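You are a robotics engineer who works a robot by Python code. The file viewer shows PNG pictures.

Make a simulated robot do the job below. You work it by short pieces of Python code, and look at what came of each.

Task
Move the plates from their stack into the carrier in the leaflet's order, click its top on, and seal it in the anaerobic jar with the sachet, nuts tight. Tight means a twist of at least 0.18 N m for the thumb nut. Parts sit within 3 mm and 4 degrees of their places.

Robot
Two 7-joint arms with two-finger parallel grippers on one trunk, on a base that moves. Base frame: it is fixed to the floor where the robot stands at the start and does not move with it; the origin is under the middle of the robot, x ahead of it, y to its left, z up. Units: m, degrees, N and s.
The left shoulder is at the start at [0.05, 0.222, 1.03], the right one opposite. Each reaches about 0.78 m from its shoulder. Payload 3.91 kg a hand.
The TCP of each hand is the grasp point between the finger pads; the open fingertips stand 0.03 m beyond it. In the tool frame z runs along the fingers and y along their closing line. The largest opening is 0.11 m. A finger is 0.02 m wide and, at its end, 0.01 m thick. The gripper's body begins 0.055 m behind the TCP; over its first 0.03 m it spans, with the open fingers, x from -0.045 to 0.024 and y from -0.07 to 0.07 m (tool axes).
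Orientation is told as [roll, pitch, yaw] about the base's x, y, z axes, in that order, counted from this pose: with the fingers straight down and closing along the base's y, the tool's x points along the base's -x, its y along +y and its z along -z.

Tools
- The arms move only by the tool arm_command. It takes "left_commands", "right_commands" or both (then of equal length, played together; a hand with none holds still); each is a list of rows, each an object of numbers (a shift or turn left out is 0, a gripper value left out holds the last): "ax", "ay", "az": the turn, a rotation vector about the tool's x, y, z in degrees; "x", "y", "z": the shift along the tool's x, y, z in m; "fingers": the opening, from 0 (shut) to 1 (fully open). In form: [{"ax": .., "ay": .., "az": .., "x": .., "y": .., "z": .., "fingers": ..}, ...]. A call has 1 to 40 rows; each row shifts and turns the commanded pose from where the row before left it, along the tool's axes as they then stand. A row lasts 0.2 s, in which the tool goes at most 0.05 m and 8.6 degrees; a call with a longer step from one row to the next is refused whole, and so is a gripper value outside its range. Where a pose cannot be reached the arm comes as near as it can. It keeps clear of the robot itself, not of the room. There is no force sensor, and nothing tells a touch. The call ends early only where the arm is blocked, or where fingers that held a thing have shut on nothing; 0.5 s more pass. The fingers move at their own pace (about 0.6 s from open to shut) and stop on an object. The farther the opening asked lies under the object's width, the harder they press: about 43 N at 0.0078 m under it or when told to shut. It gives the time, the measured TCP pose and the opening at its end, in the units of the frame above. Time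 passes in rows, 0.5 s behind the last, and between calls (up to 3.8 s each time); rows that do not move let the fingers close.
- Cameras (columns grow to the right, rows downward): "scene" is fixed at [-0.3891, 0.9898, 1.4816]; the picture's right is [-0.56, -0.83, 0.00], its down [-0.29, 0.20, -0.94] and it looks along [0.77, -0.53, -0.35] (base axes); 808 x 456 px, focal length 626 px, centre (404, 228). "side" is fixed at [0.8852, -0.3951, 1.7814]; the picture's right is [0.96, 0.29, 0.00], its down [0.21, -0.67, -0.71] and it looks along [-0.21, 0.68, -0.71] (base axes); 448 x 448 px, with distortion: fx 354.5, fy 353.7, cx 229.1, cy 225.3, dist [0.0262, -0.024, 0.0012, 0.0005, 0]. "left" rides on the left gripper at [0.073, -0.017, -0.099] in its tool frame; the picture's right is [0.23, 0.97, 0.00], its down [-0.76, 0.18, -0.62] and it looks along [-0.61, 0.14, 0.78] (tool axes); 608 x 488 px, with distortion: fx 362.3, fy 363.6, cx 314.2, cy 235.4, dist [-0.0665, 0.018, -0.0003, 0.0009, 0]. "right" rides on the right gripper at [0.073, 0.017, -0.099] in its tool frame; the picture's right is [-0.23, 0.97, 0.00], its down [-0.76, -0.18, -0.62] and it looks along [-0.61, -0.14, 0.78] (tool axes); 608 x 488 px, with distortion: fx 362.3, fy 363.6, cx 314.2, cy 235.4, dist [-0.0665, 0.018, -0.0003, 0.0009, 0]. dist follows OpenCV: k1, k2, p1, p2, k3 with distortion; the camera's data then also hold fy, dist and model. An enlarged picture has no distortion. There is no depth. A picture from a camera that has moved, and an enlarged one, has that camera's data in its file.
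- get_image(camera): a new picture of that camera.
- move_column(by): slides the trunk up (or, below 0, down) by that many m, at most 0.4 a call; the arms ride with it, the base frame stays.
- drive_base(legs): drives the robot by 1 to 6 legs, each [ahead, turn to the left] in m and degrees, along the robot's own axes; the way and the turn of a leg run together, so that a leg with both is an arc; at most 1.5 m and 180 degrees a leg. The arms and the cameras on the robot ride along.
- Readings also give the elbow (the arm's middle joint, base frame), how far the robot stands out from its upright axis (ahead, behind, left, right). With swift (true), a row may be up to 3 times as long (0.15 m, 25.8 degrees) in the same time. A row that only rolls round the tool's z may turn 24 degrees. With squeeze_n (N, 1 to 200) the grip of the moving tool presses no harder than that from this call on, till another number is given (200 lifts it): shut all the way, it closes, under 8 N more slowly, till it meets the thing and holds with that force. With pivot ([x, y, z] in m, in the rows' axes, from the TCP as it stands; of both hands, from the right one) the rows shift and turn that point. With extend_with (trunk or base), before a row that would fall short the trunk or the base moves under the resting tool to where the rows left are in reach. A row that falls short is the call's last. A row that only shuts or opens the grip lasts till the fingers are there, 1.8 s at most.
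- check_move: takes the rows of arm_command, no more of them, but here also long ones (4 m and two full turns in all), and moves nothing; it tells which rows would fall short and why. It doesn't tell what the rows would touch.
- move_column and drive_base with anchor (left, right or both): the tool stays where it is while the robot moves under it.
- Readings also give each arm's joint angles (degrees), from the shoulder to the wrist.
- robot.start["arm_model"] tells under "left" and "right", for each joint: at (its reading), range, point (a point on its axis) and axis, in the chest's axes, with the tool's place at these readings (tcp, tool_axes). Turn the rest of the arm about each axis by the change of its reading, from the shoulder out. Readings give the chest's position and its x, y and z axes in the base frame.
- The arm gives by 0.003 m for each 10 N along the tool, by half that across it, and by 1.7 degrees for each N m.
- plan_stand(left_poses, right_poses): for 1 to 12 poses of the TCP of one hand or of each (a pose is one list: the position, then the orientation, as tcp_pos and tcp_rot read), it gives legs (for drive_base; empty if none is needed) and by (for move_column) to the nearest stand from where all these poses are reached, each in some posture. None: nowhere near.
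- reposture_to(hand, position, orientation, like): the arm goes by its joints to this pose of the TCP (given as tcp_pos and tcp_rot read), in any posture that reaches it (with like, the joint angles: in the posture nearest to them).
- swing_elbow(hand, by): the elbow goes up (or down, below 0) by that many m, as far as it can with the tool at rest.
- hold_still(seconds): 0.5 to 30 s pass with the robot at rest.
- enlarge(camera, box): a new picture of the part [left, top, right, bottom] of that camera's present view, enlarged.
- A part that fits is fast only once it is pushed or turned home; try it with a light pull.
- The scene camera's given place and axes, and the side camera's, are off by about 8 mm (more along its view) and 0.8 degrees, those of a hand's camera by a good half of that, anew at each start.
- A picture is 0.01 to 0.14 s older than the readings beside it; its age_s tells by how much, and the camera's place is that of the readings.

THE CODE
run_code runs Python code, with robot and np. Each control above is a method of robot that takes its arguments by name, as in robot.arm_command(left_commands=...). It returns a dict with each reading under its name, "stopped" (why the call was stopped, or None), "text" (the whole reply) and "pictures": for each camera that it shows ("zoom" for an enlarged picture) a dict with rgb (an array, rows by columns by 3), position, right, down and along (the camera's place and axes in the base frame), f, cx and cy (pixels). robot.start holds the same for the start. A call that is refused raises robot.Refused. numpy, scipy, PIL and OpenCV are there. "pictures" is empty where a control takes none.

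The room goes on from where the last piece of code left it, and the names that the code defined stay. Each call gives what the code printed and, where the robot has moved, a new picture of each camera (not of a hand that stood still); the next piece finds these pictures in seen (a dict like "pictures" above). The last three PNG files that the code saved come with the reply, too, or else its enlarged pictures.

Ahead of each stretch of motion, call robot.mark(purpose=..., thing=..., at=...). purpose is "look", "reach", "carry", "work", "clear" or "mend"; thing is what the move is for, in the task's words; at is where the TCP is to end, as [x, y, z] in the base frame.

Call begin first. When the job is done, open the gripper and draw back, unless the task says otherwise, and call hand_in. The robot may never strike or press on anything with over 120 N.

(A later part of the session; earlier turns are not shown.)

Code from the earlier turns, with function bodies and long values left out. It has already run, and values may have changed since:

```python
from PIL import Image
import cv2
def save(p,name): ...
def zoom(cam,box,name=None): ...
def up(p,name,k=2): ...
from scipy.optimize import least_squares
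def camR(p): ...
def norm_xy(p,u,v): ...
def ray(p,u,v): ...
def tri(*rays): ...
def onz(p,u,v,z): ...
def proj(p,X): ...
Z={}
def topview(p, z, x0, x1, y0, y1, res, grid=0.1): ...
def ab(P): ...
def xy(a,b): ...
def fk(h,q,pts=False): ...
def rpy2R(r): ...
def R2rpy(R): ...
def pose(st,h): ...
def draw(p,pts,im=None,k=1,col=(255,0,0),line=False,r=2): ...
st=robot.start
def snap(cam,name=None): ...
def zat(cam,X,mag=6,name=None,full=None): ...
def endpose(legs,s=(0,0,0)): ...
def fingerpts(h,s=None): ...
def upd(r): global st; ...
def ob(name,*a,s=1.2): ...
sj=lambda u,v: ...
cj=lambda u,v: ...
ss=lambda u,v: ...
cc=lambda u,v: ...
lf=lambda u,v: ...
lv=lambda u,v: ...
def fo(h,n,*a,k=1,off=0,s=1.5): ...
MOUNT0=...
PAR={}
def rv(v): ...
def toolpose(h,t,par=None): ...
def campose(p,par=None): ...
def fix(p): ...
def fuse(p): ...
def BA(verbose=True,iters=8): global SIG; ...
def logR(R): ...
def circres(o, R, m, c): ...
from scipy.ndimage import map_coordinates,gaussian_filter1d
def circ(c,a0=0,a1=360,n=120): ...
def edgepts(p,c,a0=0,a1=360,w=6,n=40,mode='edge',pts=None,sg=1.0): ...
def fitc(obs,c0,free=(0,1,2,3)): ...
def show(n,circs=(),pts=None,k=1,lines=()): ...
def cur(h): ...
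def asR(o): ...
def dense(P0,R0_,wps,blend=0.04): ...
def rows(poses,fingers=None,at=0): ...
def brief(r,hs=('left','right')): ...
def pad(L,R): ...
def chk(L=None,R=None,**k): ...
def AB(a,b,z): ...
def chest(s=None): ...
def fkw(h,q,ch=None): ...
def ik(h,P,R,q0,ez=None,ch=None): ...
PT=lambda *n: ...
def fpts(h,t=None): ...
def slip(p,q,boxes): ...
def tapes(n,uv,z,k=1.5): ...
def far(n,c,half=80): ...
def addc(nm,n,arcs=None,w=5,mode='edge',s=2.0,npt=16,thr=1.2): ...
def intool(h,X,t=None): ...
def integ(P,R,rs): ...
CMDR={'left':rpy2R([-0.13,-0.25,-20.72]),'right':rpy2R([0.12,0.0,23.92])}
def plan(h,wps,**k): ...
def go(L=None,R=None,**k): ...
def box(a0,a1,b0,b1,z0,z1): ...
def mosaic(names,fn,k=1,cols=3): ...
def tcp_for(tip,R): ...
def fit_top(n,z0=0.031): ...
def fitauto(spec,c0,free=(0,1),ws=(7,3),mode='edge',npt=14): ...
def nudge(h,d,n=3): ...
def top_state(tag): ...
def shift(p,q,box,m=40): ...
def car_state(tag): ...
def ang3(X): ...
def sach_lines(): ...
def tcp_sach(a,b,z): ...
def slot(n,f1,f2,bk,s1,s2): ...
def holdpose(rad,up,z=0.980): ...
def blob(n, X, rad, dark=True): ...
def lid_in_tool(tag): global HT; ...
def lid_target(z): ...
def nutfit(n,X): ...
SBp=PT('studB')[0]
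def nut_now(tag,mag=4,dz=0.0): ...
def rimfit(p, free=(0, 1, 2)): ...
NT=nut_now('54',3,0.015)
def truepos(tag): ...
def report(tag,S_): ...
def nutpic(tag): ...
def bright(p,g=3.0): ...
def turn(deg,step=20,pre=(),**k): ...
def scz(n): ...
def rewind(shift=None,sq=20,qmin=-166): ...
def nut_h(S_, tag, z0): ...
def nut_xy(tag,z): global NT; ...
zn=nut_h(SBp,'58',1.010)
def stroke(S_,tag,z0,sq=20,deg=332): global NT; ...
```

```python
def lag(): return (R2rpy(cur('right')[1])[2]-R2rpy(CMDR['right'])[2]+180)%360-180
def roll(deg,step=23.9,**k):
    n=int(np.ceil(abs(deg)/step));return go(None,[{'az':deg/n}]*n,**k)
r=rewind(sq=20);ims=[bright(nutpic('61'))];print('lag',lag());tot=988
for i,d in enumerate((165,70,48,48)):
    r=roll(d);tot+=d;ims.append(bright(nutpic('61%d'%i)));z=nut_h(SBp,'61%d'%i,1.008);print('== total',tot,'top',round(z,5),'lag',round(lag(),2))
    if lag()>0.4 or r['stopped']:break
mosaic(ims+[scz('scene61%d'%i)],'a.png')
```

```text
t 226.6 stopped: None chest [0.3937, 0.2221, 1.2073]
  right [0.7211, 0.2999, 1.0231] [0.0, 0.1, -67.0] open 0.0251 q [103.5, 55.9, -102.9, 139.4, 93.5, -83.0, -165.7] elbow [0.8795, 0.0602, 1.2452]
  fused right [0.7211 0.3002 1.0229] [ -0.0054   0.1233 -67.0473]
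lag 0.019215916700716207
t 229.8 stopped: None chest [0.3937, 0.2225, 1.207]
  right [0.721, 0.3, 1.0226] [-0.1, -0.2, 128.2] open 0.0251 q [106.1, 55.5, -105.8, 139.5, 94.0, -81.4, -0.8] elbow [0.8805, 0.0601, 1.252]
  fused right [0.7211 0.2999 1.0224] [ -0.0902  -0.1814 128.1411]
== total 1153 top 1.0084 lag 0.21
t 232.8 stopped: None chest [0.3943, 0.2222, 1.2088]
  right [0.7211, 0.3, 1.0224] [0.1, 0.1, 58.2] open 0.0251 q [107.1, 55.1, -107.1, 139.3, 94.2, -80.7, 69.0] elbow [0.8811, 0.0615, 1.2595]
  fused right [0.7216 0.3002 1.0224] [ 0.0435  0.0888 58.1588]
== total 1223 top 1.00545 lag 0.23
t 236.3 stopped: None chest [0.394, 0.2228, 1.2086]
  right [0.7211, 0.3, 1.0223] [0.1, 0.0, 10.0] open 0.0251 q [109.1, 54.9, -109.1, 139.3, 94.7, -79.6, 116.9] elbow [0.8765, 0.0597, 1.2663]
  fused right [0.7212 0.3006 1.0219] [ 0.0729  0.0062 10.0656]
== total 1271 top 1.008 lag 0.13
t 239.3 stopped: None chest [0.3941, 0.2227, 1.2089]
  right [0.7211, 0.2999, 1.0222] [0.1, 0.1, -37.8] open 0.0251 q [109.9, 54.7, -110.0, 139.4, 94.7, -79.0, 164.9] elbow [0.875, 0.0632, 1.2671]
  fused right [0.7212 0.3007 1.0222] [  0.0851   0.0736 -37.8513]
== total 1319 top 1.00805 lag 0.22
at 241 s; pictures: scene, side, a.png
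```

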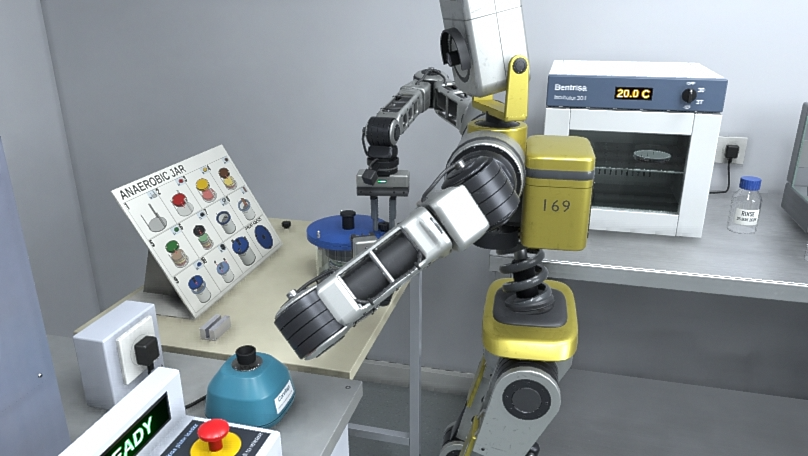

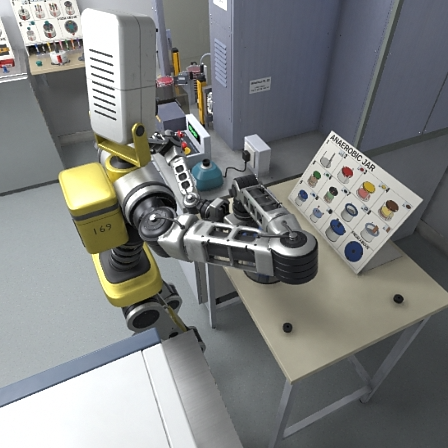

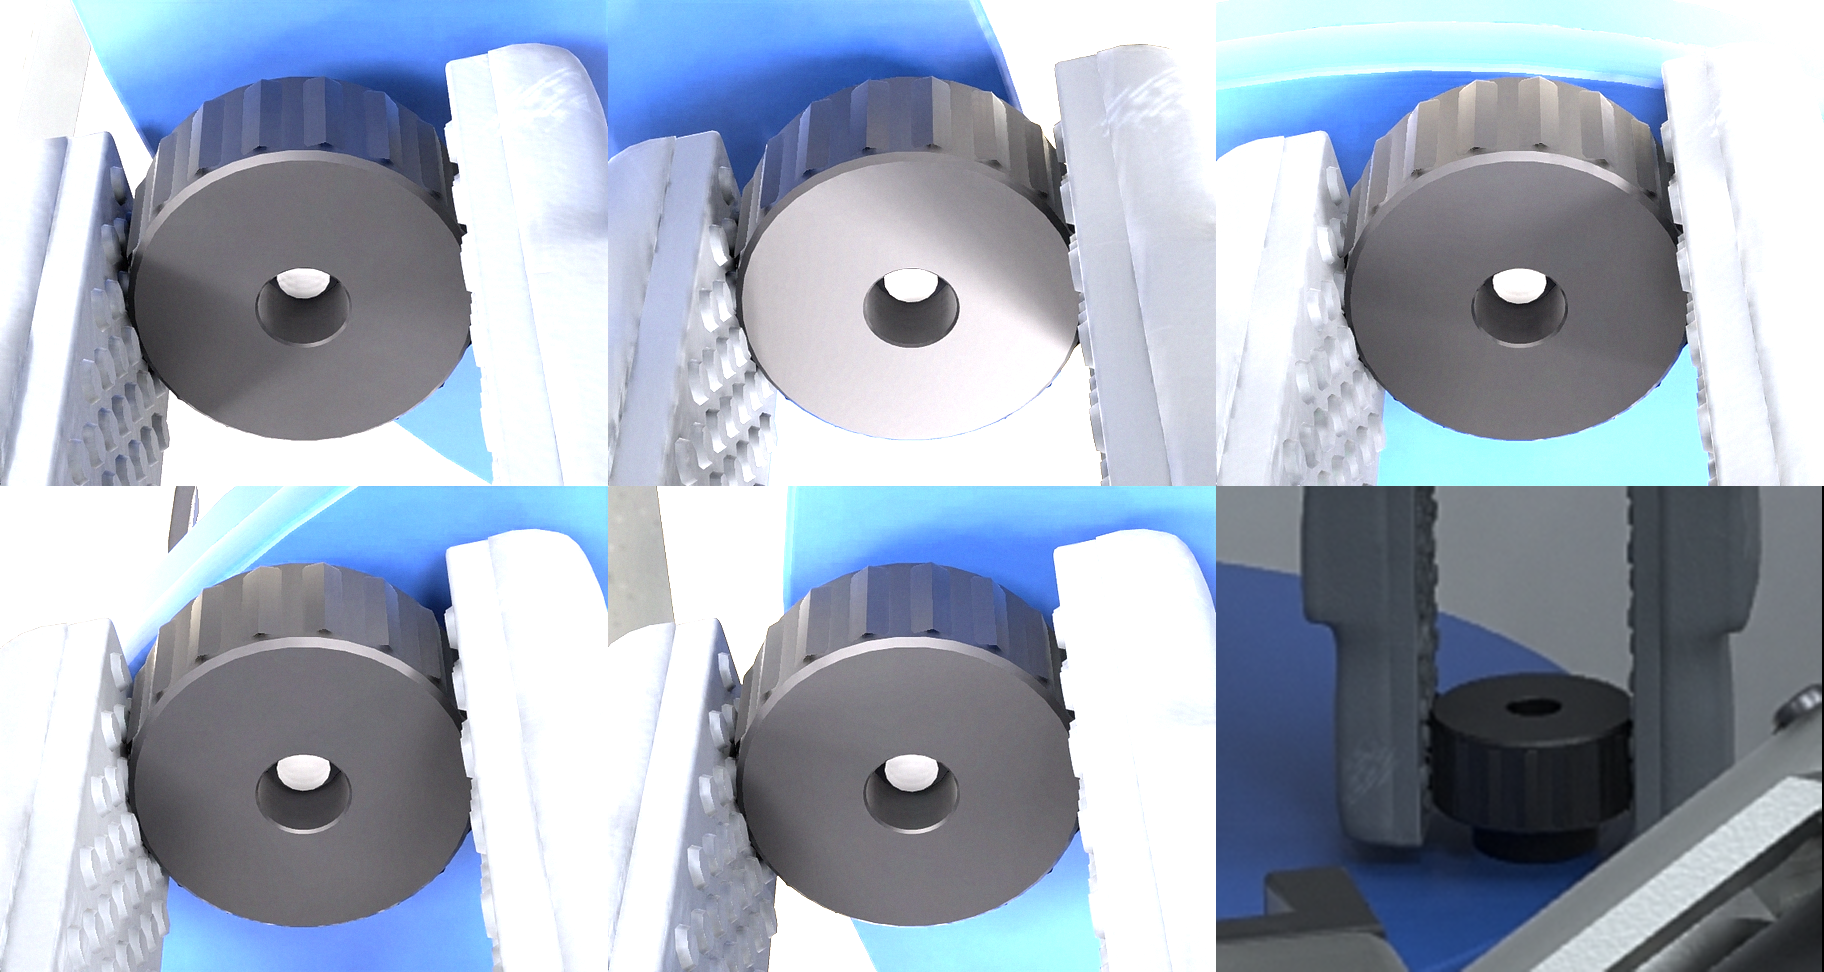

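```python
r=rewind(sq=20);ims=[bright(nutpic('62'))];print('lag',lag())
RB=(235,128,350,165)
for i,d in enumerate((47,47,40,40,40)):
    r=roll(d);tot+=d;p=nutpic('62%d'%i);ims.append(bright(p));z=nut_h(SBp,'62%d'%i,1.008);print('== total',tot,'top',round(z,5),'lag',round(lag(),2))
    if lag()>0.45 or r['stopped']:break
mosaic(ims,'a.png')
```

```text
t 248.3 stopped: None chest [0.3938, 0.2226, 1.2081]
  right [0.7218, 0.2998, 1.0244] [0.1, 0.1, -66.9] open 0.0251 q [104.2, 55.7, -103.2, 139.3, 94.1, -83.0, -165.7] elbow [0.8761, 0.058, 1.2481]
  fused right [0.7218 0.3007 1.0246] [  0.1007   0.1343 -66.9707]
lag 0.1958738458002358
t 250.7 stopped: None chest [0.3934, 0.2227, 1.2079]
  right [0.7218, 0.2998, 1.0243] [0.1, 0.1, -113.9] open 0.0251 q [104.7, 55.6, -103.6, 139.3, 94.1, -82.9, -118.6] elbow [0.8813, 0.0615, 1.2497]
  fused right [0.7219 0.3003 1.025 ] [   0.0597    0.0965 -114.0933]
== total 1366 top 1.0087 lag 0.07
t 253.6 stopped: None chest [0.3934, 0.2227, 1.2082]
  right [0.7218, 0.2998, 1.0242] [0.0, 0.2, -160.9] open 0.0251 q [105.2, 55.4, -104.3, 139.3, 94.2, -82.5, -71.5] elbow [0.8804, 0.0622, 1.2513]
  fused right [0.7218 0.3012 1.0241] [  -0.0015    0.1557 -161.0242]
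== total 1413 top 1.0076 lag 0.14
t 256.4 stopped: None chest [0.3939, 0.2216, 1.2079]
  right [0.7219, 0.2997, 1.024] [-0.1, 0.0, 159.0] open 0.0251 q [106.3, 55.4, -105.7, 139.3, 94.3, -81.6, -31.9] elbow [0.8792, 0.0601, 1.2533]
  fused right [0.7226 0.3006 1.0241] [ -0.1436   0.0226 159.0588]
== total 1453 top 1.00765 lag 0.23
t 259.4 stopped: None chest [0.3938, 0.2219, 1.2082]
  right [0.7206, 0.2992, 1.0244] [-0.2, 0.0, 119.1] open 0.0241 q [106.9, 55.2, -106.6, 139.4, 94.1, -81.1, 8.2] elbow [0.876, 0.0609, 1.2554]
  fused right [0.7216 0.3001 1.0243] [ -0.1391   0.0225 119.1397]
== total 1493 top 1.0076 lag 0.31
t 262.2 stopped: None chest [0.394, 0.2217, 1.2075]
  right [0.7208, 0.2991, 1.0243] [0.0, -0.2, 79.6] open 0.0241 q [107.8, 55.1, -107.3, 139.4, 94.5, -80.6, 47.7] elbow [0.877, 0.0612, 1.2576]
  fused right [0.7214 0.2997 1.0239] [-0.0031 -0.137  79.496 ]
== total 1533 top 1.01095 lag 0.66
at 264 s; pictures: scene, right, side, a.png
```

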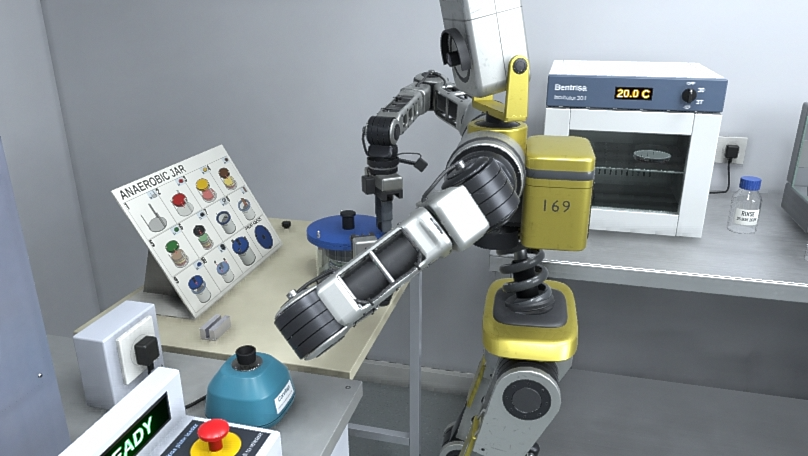

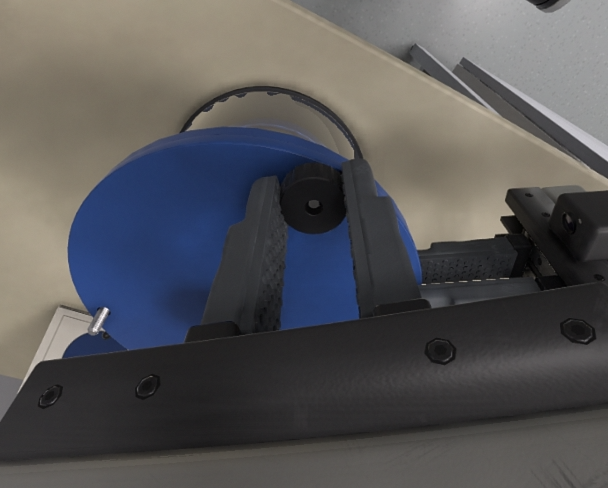

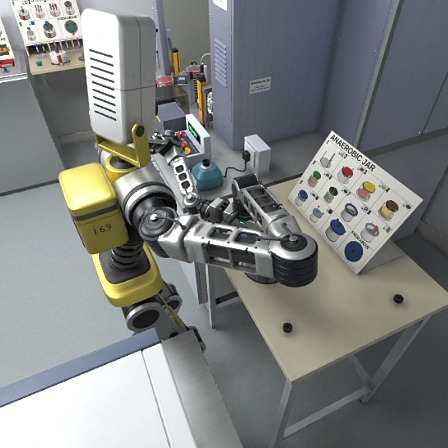

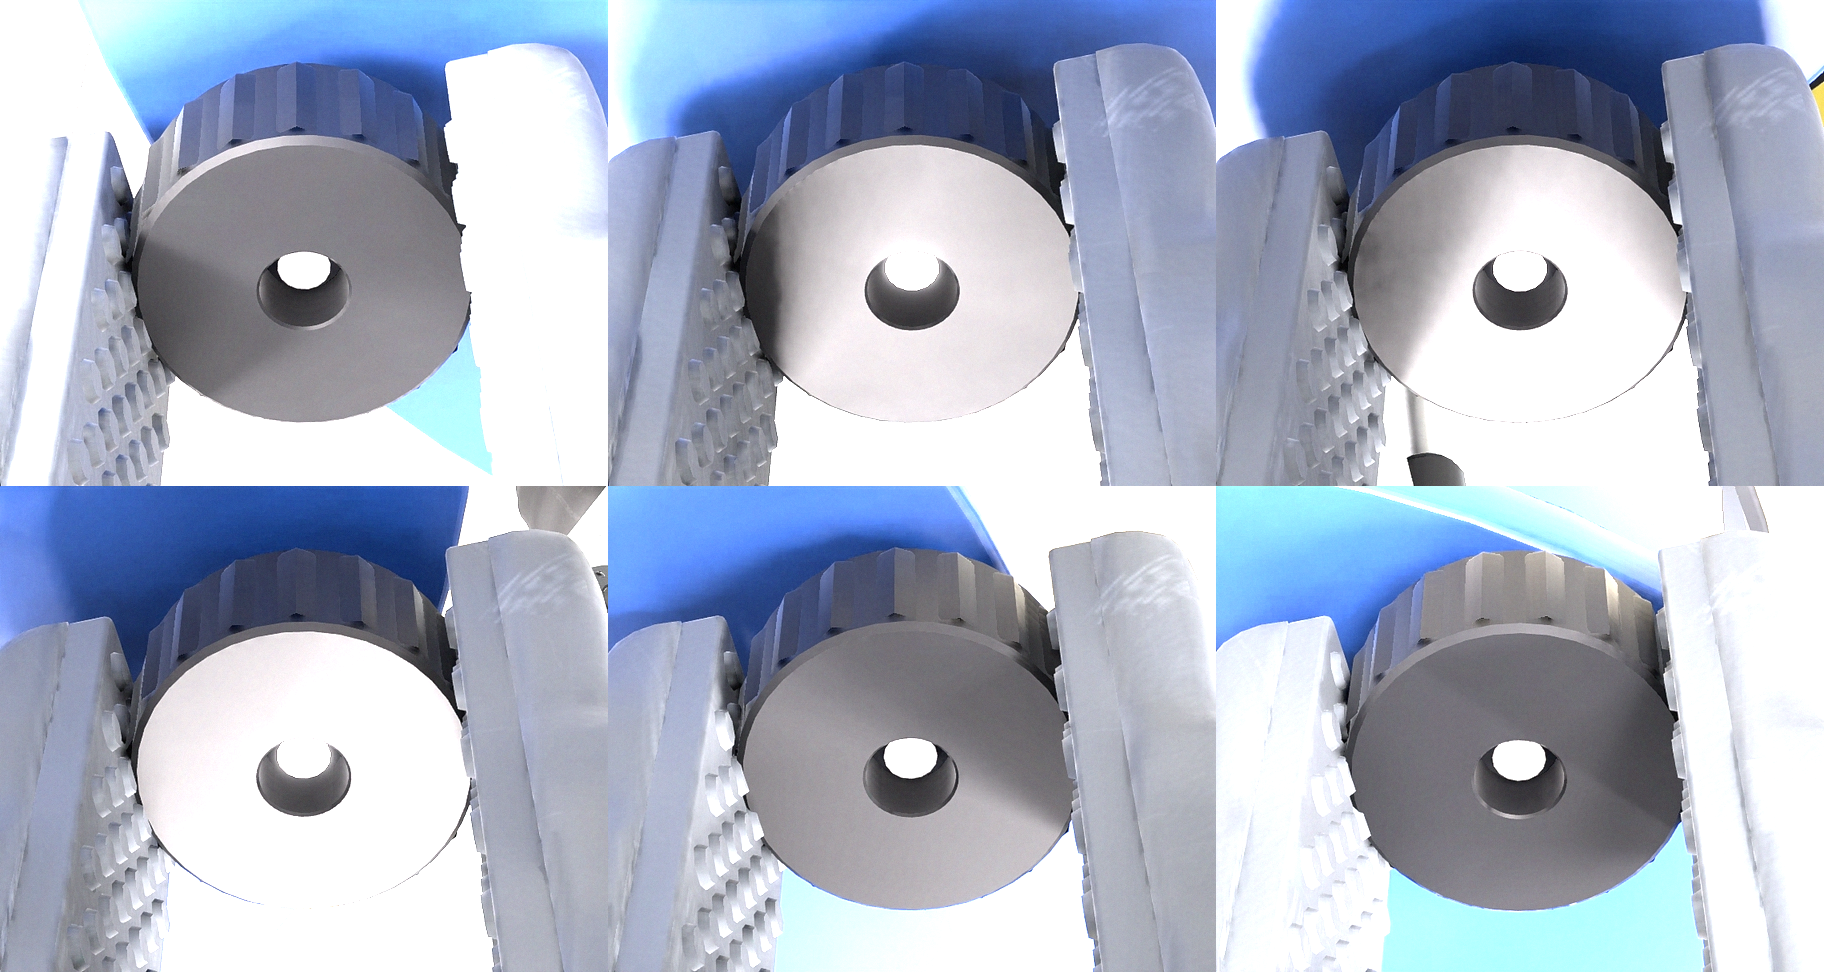

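```python
def relrot(p,q):
    # yaw of the hand between two pictures of its camera, from tracked room features
    g1,g2=[cv2.cvtColor(x['rgb'],cv2.COLOR_RGB2GRAY) for x in(p,q)];m=np.full(g1.shape,255,np.uint8);m[140:,175:460]=0;cv2.fillConvexPoly(m,np.array([[0,345],[608,262],[608,488],[0,488]],np.int32),0)
    a=cv2.goodFeaturesToTrack(g1,120,0.02,8,mask=m);b,s_,_=cv2.calcOpticalFlowPyrLK(g1,g2,a,None,winSize=(15,15));a=a[s_[:,0]==1,0];b=b[s_[:,0]==1,0]
    d=PAR[('C','right')];mo=MOUNT0['right'][0]+d[:3];M=rv(d[3:])@MOUNT0['right'][1];P,Rm=toolpose('right',p['t'])
    A=np.array([list(norm_xy(p,*x))+[1] for x in a+.5])@M.T;B=np.array([list(norm_xy(p,*x))+[1] for x in b+.5])
    def f(v):
        Rr=rv(v[:3]);o2=v[3:]+Rr@mo;out=[]
        res=[]
        for z in(1.02,0.99,0.86,0.4,0.0):
            Aw=A@Rm.T;X=mo+A*((z-(P+Rm@mo)[2])/Aw[:,2])[:,None];c=(X-o2)@(Rr@M);res.append((c[:,:2]/c[:,2:]-B[:,:2])*362)
        res=np.array(res);i=np.argmin((res**2).sum(2),0);return np.r_[res[i,np.arange(len(a))].ravel(),v[3:]/0.003]
    s=least_squares(f,np.zeros(6),loss='soft_l1',f_scale=0.2,x_scale=1e-3);return np.degrees(s.x[:3]).round(2),(s.x[3:]*1000).round(2),len(a),round(float(np.median(np.abs(s.fun))),2)
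r=go(None,[{'fingers':0.0},{'az':5},{'az':5},{'az':5}],squeeze_n=32);print('lag',lag());p1=nutpic('63');Ra=snap('right','R63');zat('left',SBp,6,'L63_B')
l1=lag()
if l1>0.6:
    r=go(None,[{'fingers':0.42}]);print('lag open',lag());Rb=snap('right','R64');p2=nutpic('64');zat('left',SBp,6,'L64_B');print('spring-back',relrot(Ra,Rb))
    mosaic([bright(Z['N624']),bright(p1),bright(p2),bright(Z['L63_B']),bright(Z['L64_B'])],'a.png')
else: mosaic([bright(Z['N624']),bright(p1)],'a.png')
```

```text
t 267.4 stopped: None chest [0.3938, 0.2216, 1.2075]
  right [0.7214, 0.2989, 1.0232] [0.0, 0.0, 64.3] open 0.0247 q [107.4, 55.4, -107.0, 139.5, 94.6, -80.8, 62.8] elbow [0.8748, 0.0605, 1.2571]
  fused right [0.7214 0.2991 1.0229] [ 0.0648  0.0109 64.304 ]
lag 0.47051697036391715
at 270 s; pictures: scene, right, side, a.png
```

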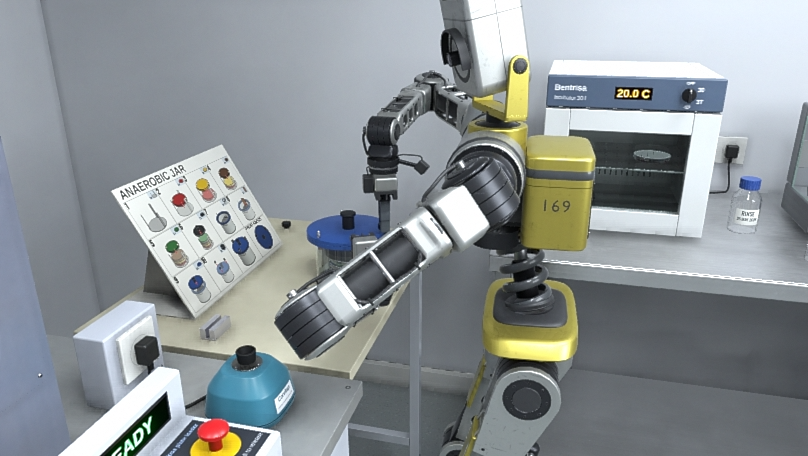

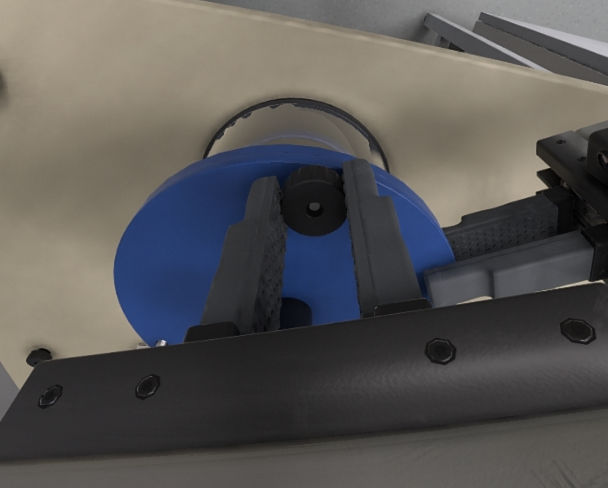

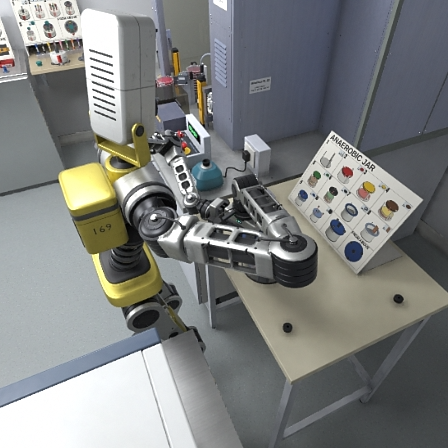

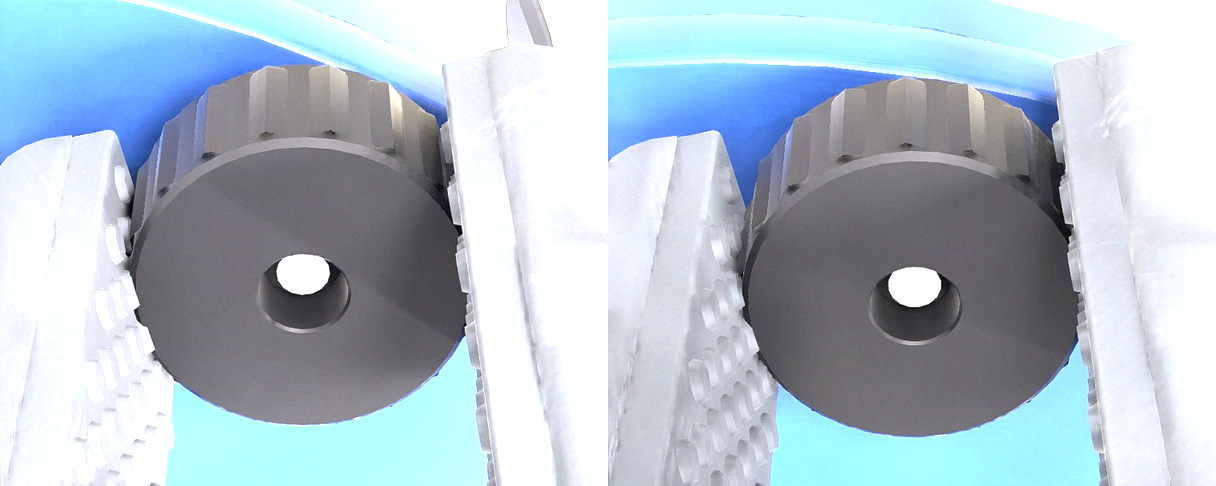

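```python
ims=[bright(p1)]
for i in range(2):
    r=go(None,[{'fingers':0.0}]*(i==0)+[{'az':5}]*3,squeeze_n=200);print('lag',lag());ims.append(bright(nutpic('64%d'%i)));zat('left',SBp,6,'L64%d_B'%i)
    if lag()>0.75:break
Ra=snap('right','R64');print(r['text'])
mosaic(ims+[bright(Z[n]) for n in('L63_B','L640_B','L641_B') if n in Z],'a.png')
```

```text
t 273.6 stopped: None chest [0.3942, 0.2224, 1.2096]
  right [0.7212, 0.3004, 1.0232] [0.1, 0.2, 49.3] open 0.0245 q [108.3, 55.2, -108.2, 139.3, 94.6, -80.0, 77.6] elbow [0.8767, 0.0598, 1.2607]
  fused right [0.7211 0.3002 1.0233] [ 0.1859  0.1481 49.3094]
lag 0.47593551700705916
t 277.1 stopped: None chest [0.3946, 0.2224, 1.2095]
  right [0.7216, 0.3008, 1.0232] [0.2, 0.1, 34.6] open 0.0237 q [108.0, 55.1, -107.9, 139.2, 94.7, -80.3, 92.3] elbow [0.8762, 0.0603, 1.2614]
  fused right [0.7216 0.3008 1.0233] [ 0.1223  0.0803 34.5158]
lag 0.6824079376509076
t: 277.1
left_tcp_pos: [0.6836, 0.3904, 0.9818]
left_tcp_rot: [90.1, 0.1, -108.5]
left_opening: 0.0167
left_joint angles: [55.6, 31.7, -107.0, 120.3, -61.1, -36.7, 20.7]
left_elbow: [0.3236, 0.6637, 1.0579]
right_tcp_pos: [0.7216, 0.3008, 1.0232]
right_tcp_rot: [0.2, 0.1, 34.6]
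right_opening: 0.0237
right_joint angles: [108.0, 55.1, -107.9, 139.2, 94.7, -80.3, 92.3]
right_elbow: [0.8762, 0.0603, 1.2614]
right joints allow a turn about the tool's z of: [80.0, -260.0]
trunk travel left (down, up): [-0.45, 0.032]
robot x, y, heading: [0.393, 0.2181, 44.7]
stands out: [0.363, 0.293, 0.427, 0.52]
chest position: [0.3946, 0.2224, 1.2095]
chest axes: [[0.7087, 0.7055, 0.0002], [-0.7055, 0.7087, 0.0], [-0.0002, -0.0001, 1.0]]
at 280 s; pictures: scene, right, side, a.png
```

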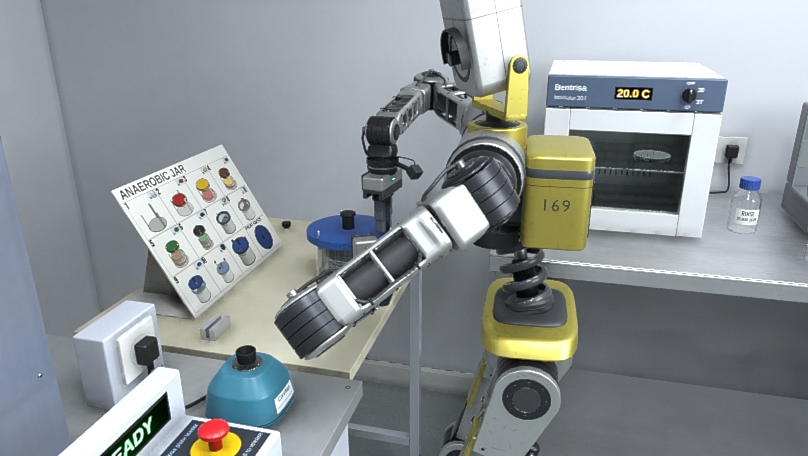

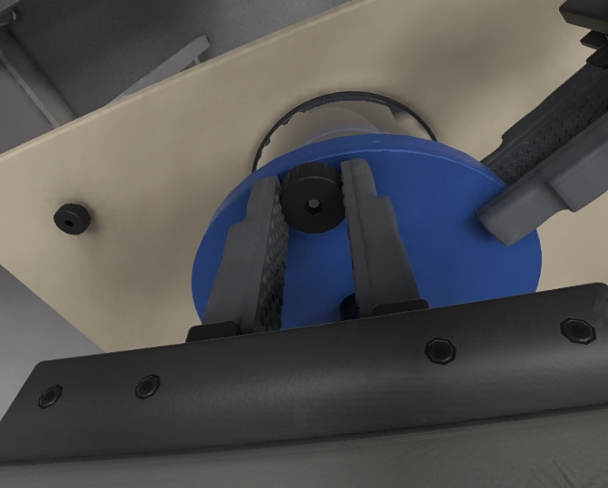

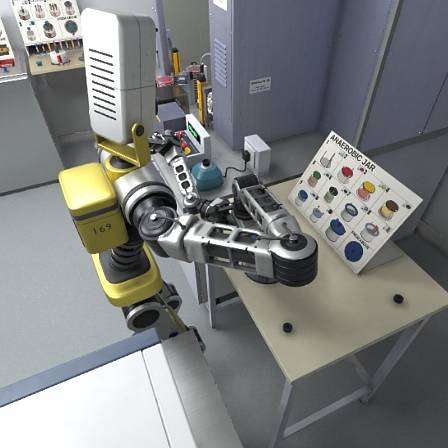

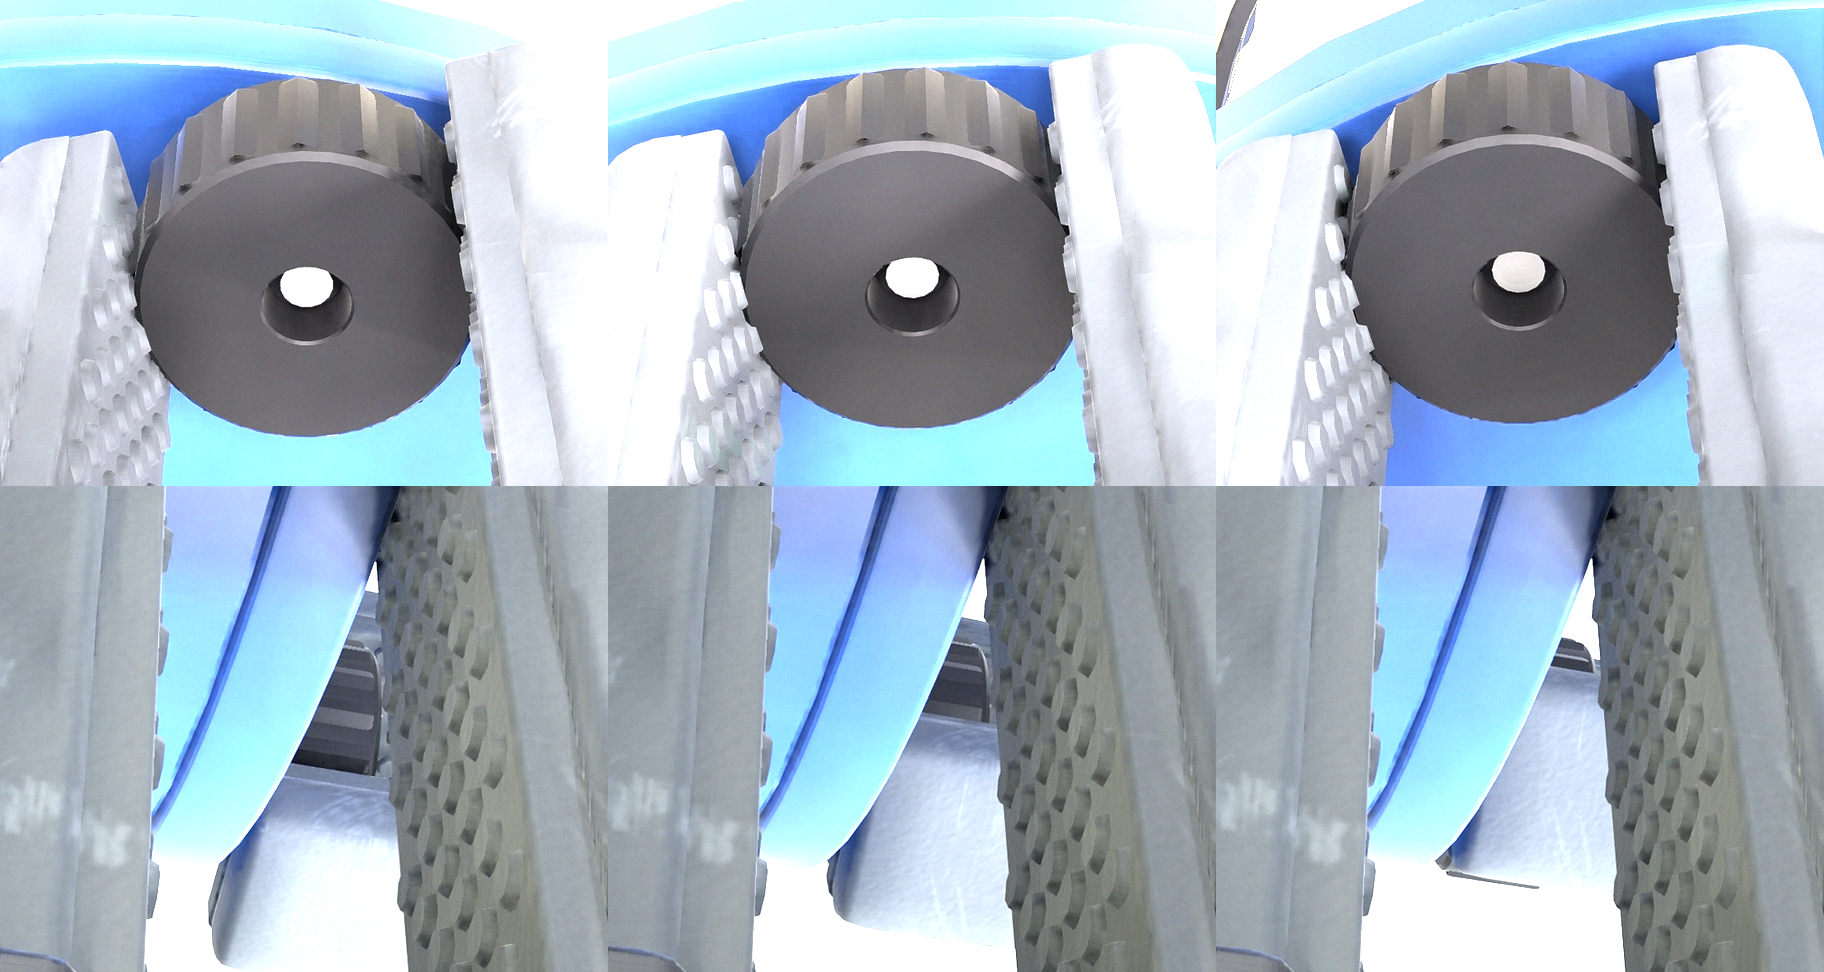

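```python
ims=[bright(Z['N641'])]
for i in range(2):
    r=go(None,[{'az':5}]*3);print('lag',lag());ims.append(bright(nutpic('65%d'%i)))
Ra=snap('right','R65')
mosaic(ims,'a.png')
```

```text
t 283.0 stopped: None chest [0.3947, 0.2225, 1.2095]
  right [0.7214, 0.3006, 1.0232] [0.1, 0.0, 20.0] open 0.0237 q [107.8, 55.1, -107.6, 139.3, 94.4, -80.4, 107.2] elbow [0.8762, 0.0603, 1.2614]
  fused right [0.7211 0.3011 1.0237] [ 0.0944 -0.0449 19.775 ]
lag 0.9415461870333672
t 285.5 stopped: None chest [0.3942, 0.2232, 1.2066]
  right [0.721, 0.3006, 1.0232] [0.1, -0.2, 4.9] open 0.0238 q [109.2, 54.8, -108.7, 139.4, 94.8, -79.9, 122.5] elbow [0.877, 0.0621, 1.2607]
  fused right [0.7211 0.3012 1.0236] [ 0.0769 -0.1519  4.6555]
lag 0.8220885426823941
at 287 s; pictures: scene, right, side, a.png
```

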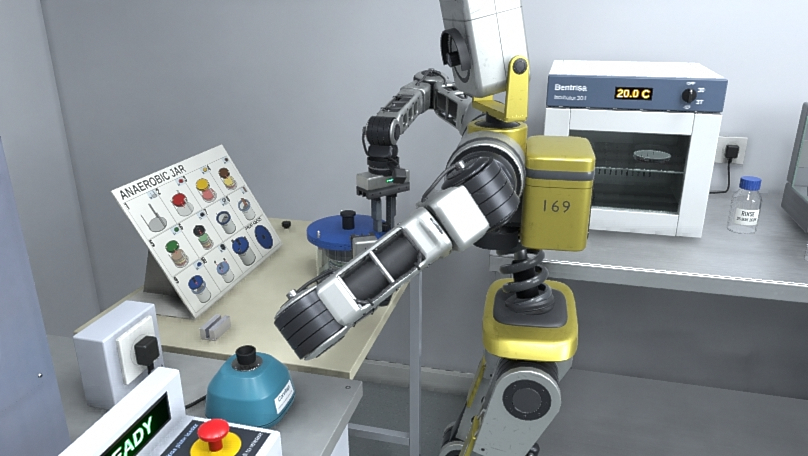

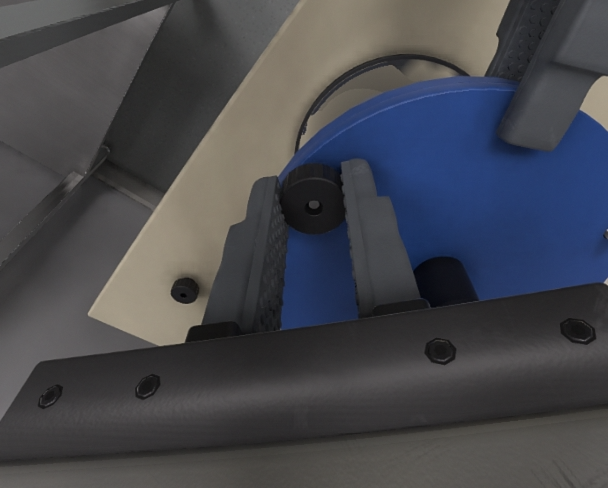

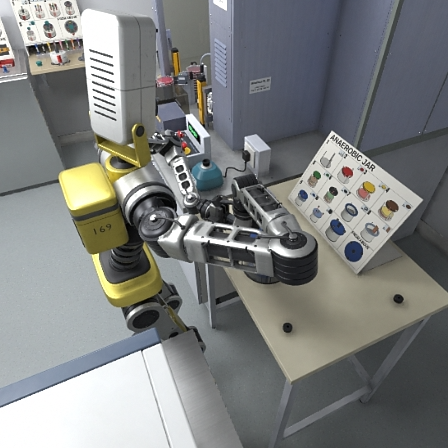

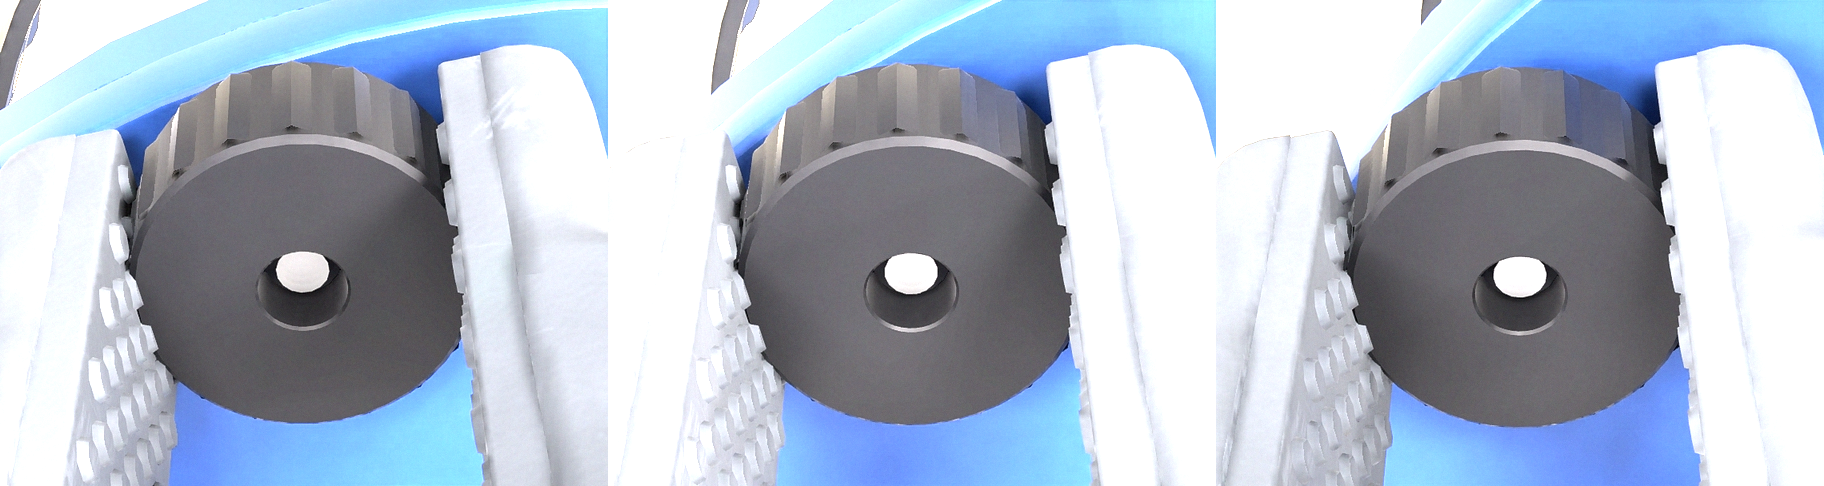

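```python
robot.mark(purpose='clear',thing='thumb nut',at=cur('right')[0].tolist())
Ra=snap('right','R65');pa=nutpic('65');r=go(None,[{'fingers':0.42}]);print('lag open',lag());Rb=snap('right','R66');pb=nutpic('66');print('spring-back',relrot(Ra,Rb),'top',nut_h(SBp,'66',1.008))
mosaic([bright(pa),bright(pb),scz('scene66')],'a.png')
```

```text
t 290.1 stopped: None chest [0.394, 0.2232, 1.2066]
  right [0.7207, 0.3005, 1.0232] [0.1, -0.2, 4.4] open 0.0459 q [109.2, 54.7, -108.8, 139.5, 94.8, -79.9, 123.1] elbow [0.877, 0.0621, 1.2607]
  fused right [0.7209 0.301  1.0236] [ 0.0939 -0.1643  4.3418]
lag open 0.5083446393201996
spring-back (array([ 0.19, -0.04,  0.04]), array([-0.14,  0.59,  0.77]), 57, 0.3) top 1.00735
at 293 s; pictures: scene, right, side, a.png
```

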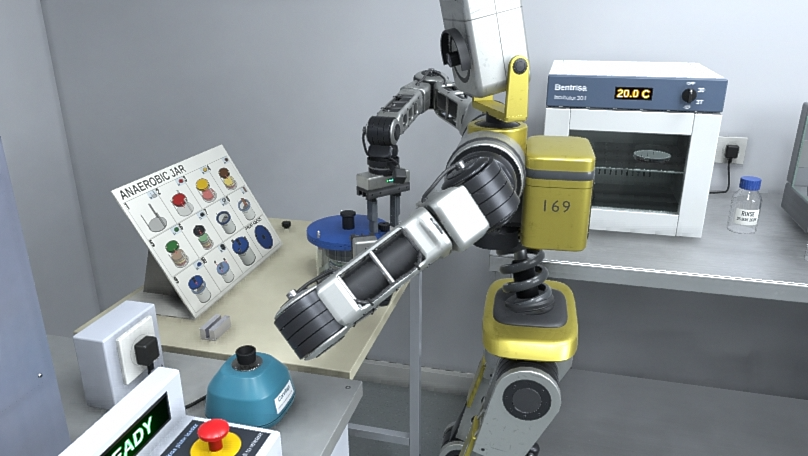

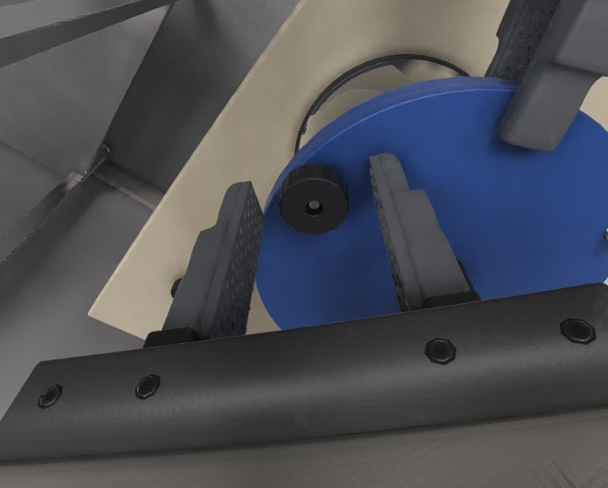

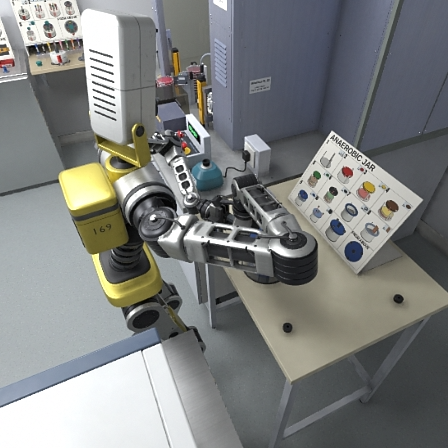

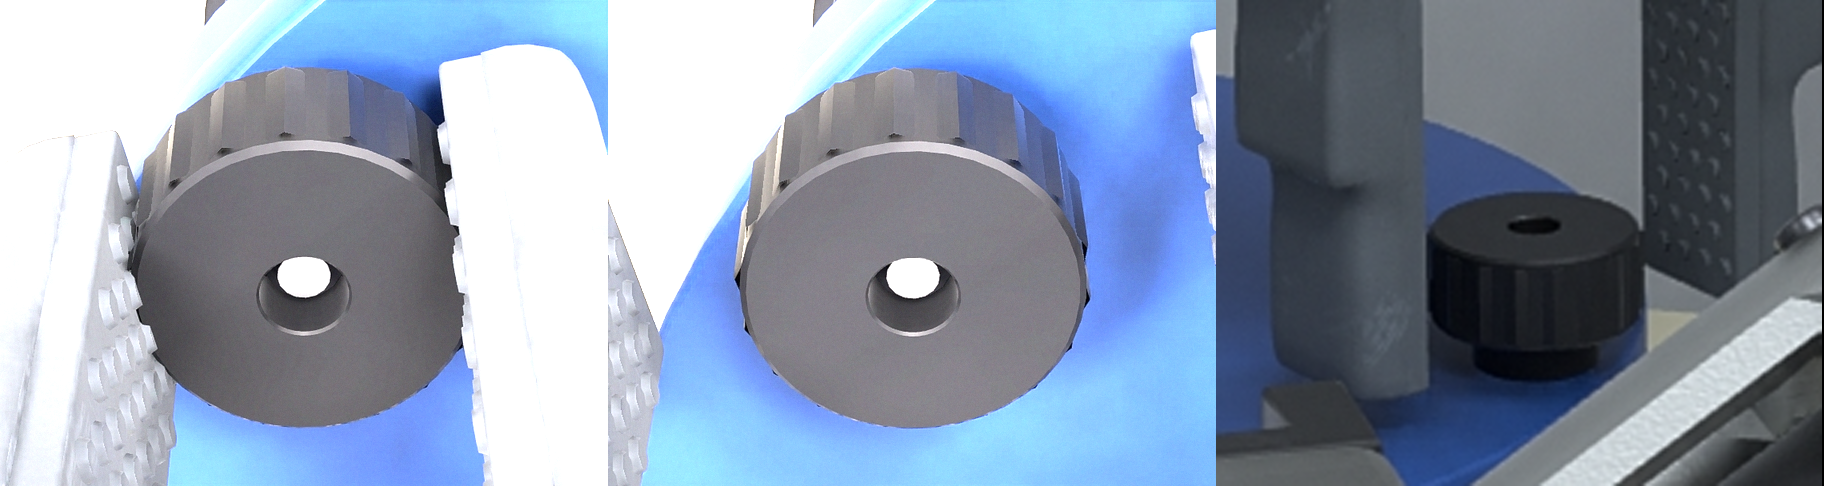

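```python
import inspect
robot.mark(purpose='work',thing='thumb nut',at=[float(x) for x in cur('right')[0]])
print('lag open',lag(),st['right_joint angles'])
pa=nutpic('f0')
r=go(None,[{'fingers':0.0}],squeeze_n=200);print('lag closed',lag(),st['right_joint angles'])
pb=nutpic('f1')
r=go(None,[{'az':7.5}]*4);print('lag twisted',lag(),st['right_joint angles'])
pc=nutpic('f2')
Image.fromarray(np.hstack([bright(pa),bright(pb),bright(pc)])).save('a.png')
print(nut_h(SBp,'f2',1.0073))
```

```text
lag open 0.5083446393201996 [109.2, 54.7, -108.8, 139.5, 94.8, -79.9, 123.1]
t 294.9 stopped: None chest [0.3939, 0.2234, 1.2066]
  right [0.7207, 0.3005, 1.0233] [0.1, -0.2, 4.4] open 0.024 q [109.2, 54.8, -108.8, 139.5, 94.8, -79.9, 123.0] elbow [0.877, 0.0621, 1.2607]
  fused right [0.7209 0.3009 1.0236] [ 0.1187 -0.1474  4.3548]
lag closed 0.5213583251166369 [109.2, 54.8, -108.8, 139.5, 94.8, -79.9, 123.0]
t 297.6 stopped: None chest [0.3935, 0.2222, 1.2092]
  right [0.7212, 0.3005, 1.0233] [0.1, 0.1, -25.3] open 0.0244 q [110.0, 54.7, -109.8, 139.4, 95.0, -79.3, 152.4] elbow [0.8757, 0.0645, 1.2661]
  fused right [0.7208 0.3007 1.0236] [  0.0926   0.0252 -25.4658]
lag twisted 0.7007570075896297 [110.0, 54.7, -109.8, 139.4, 95.0, -79.3, 152.4]
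1.0073500000000002
at 300 s; pictures: scene, right, side, a.png
```

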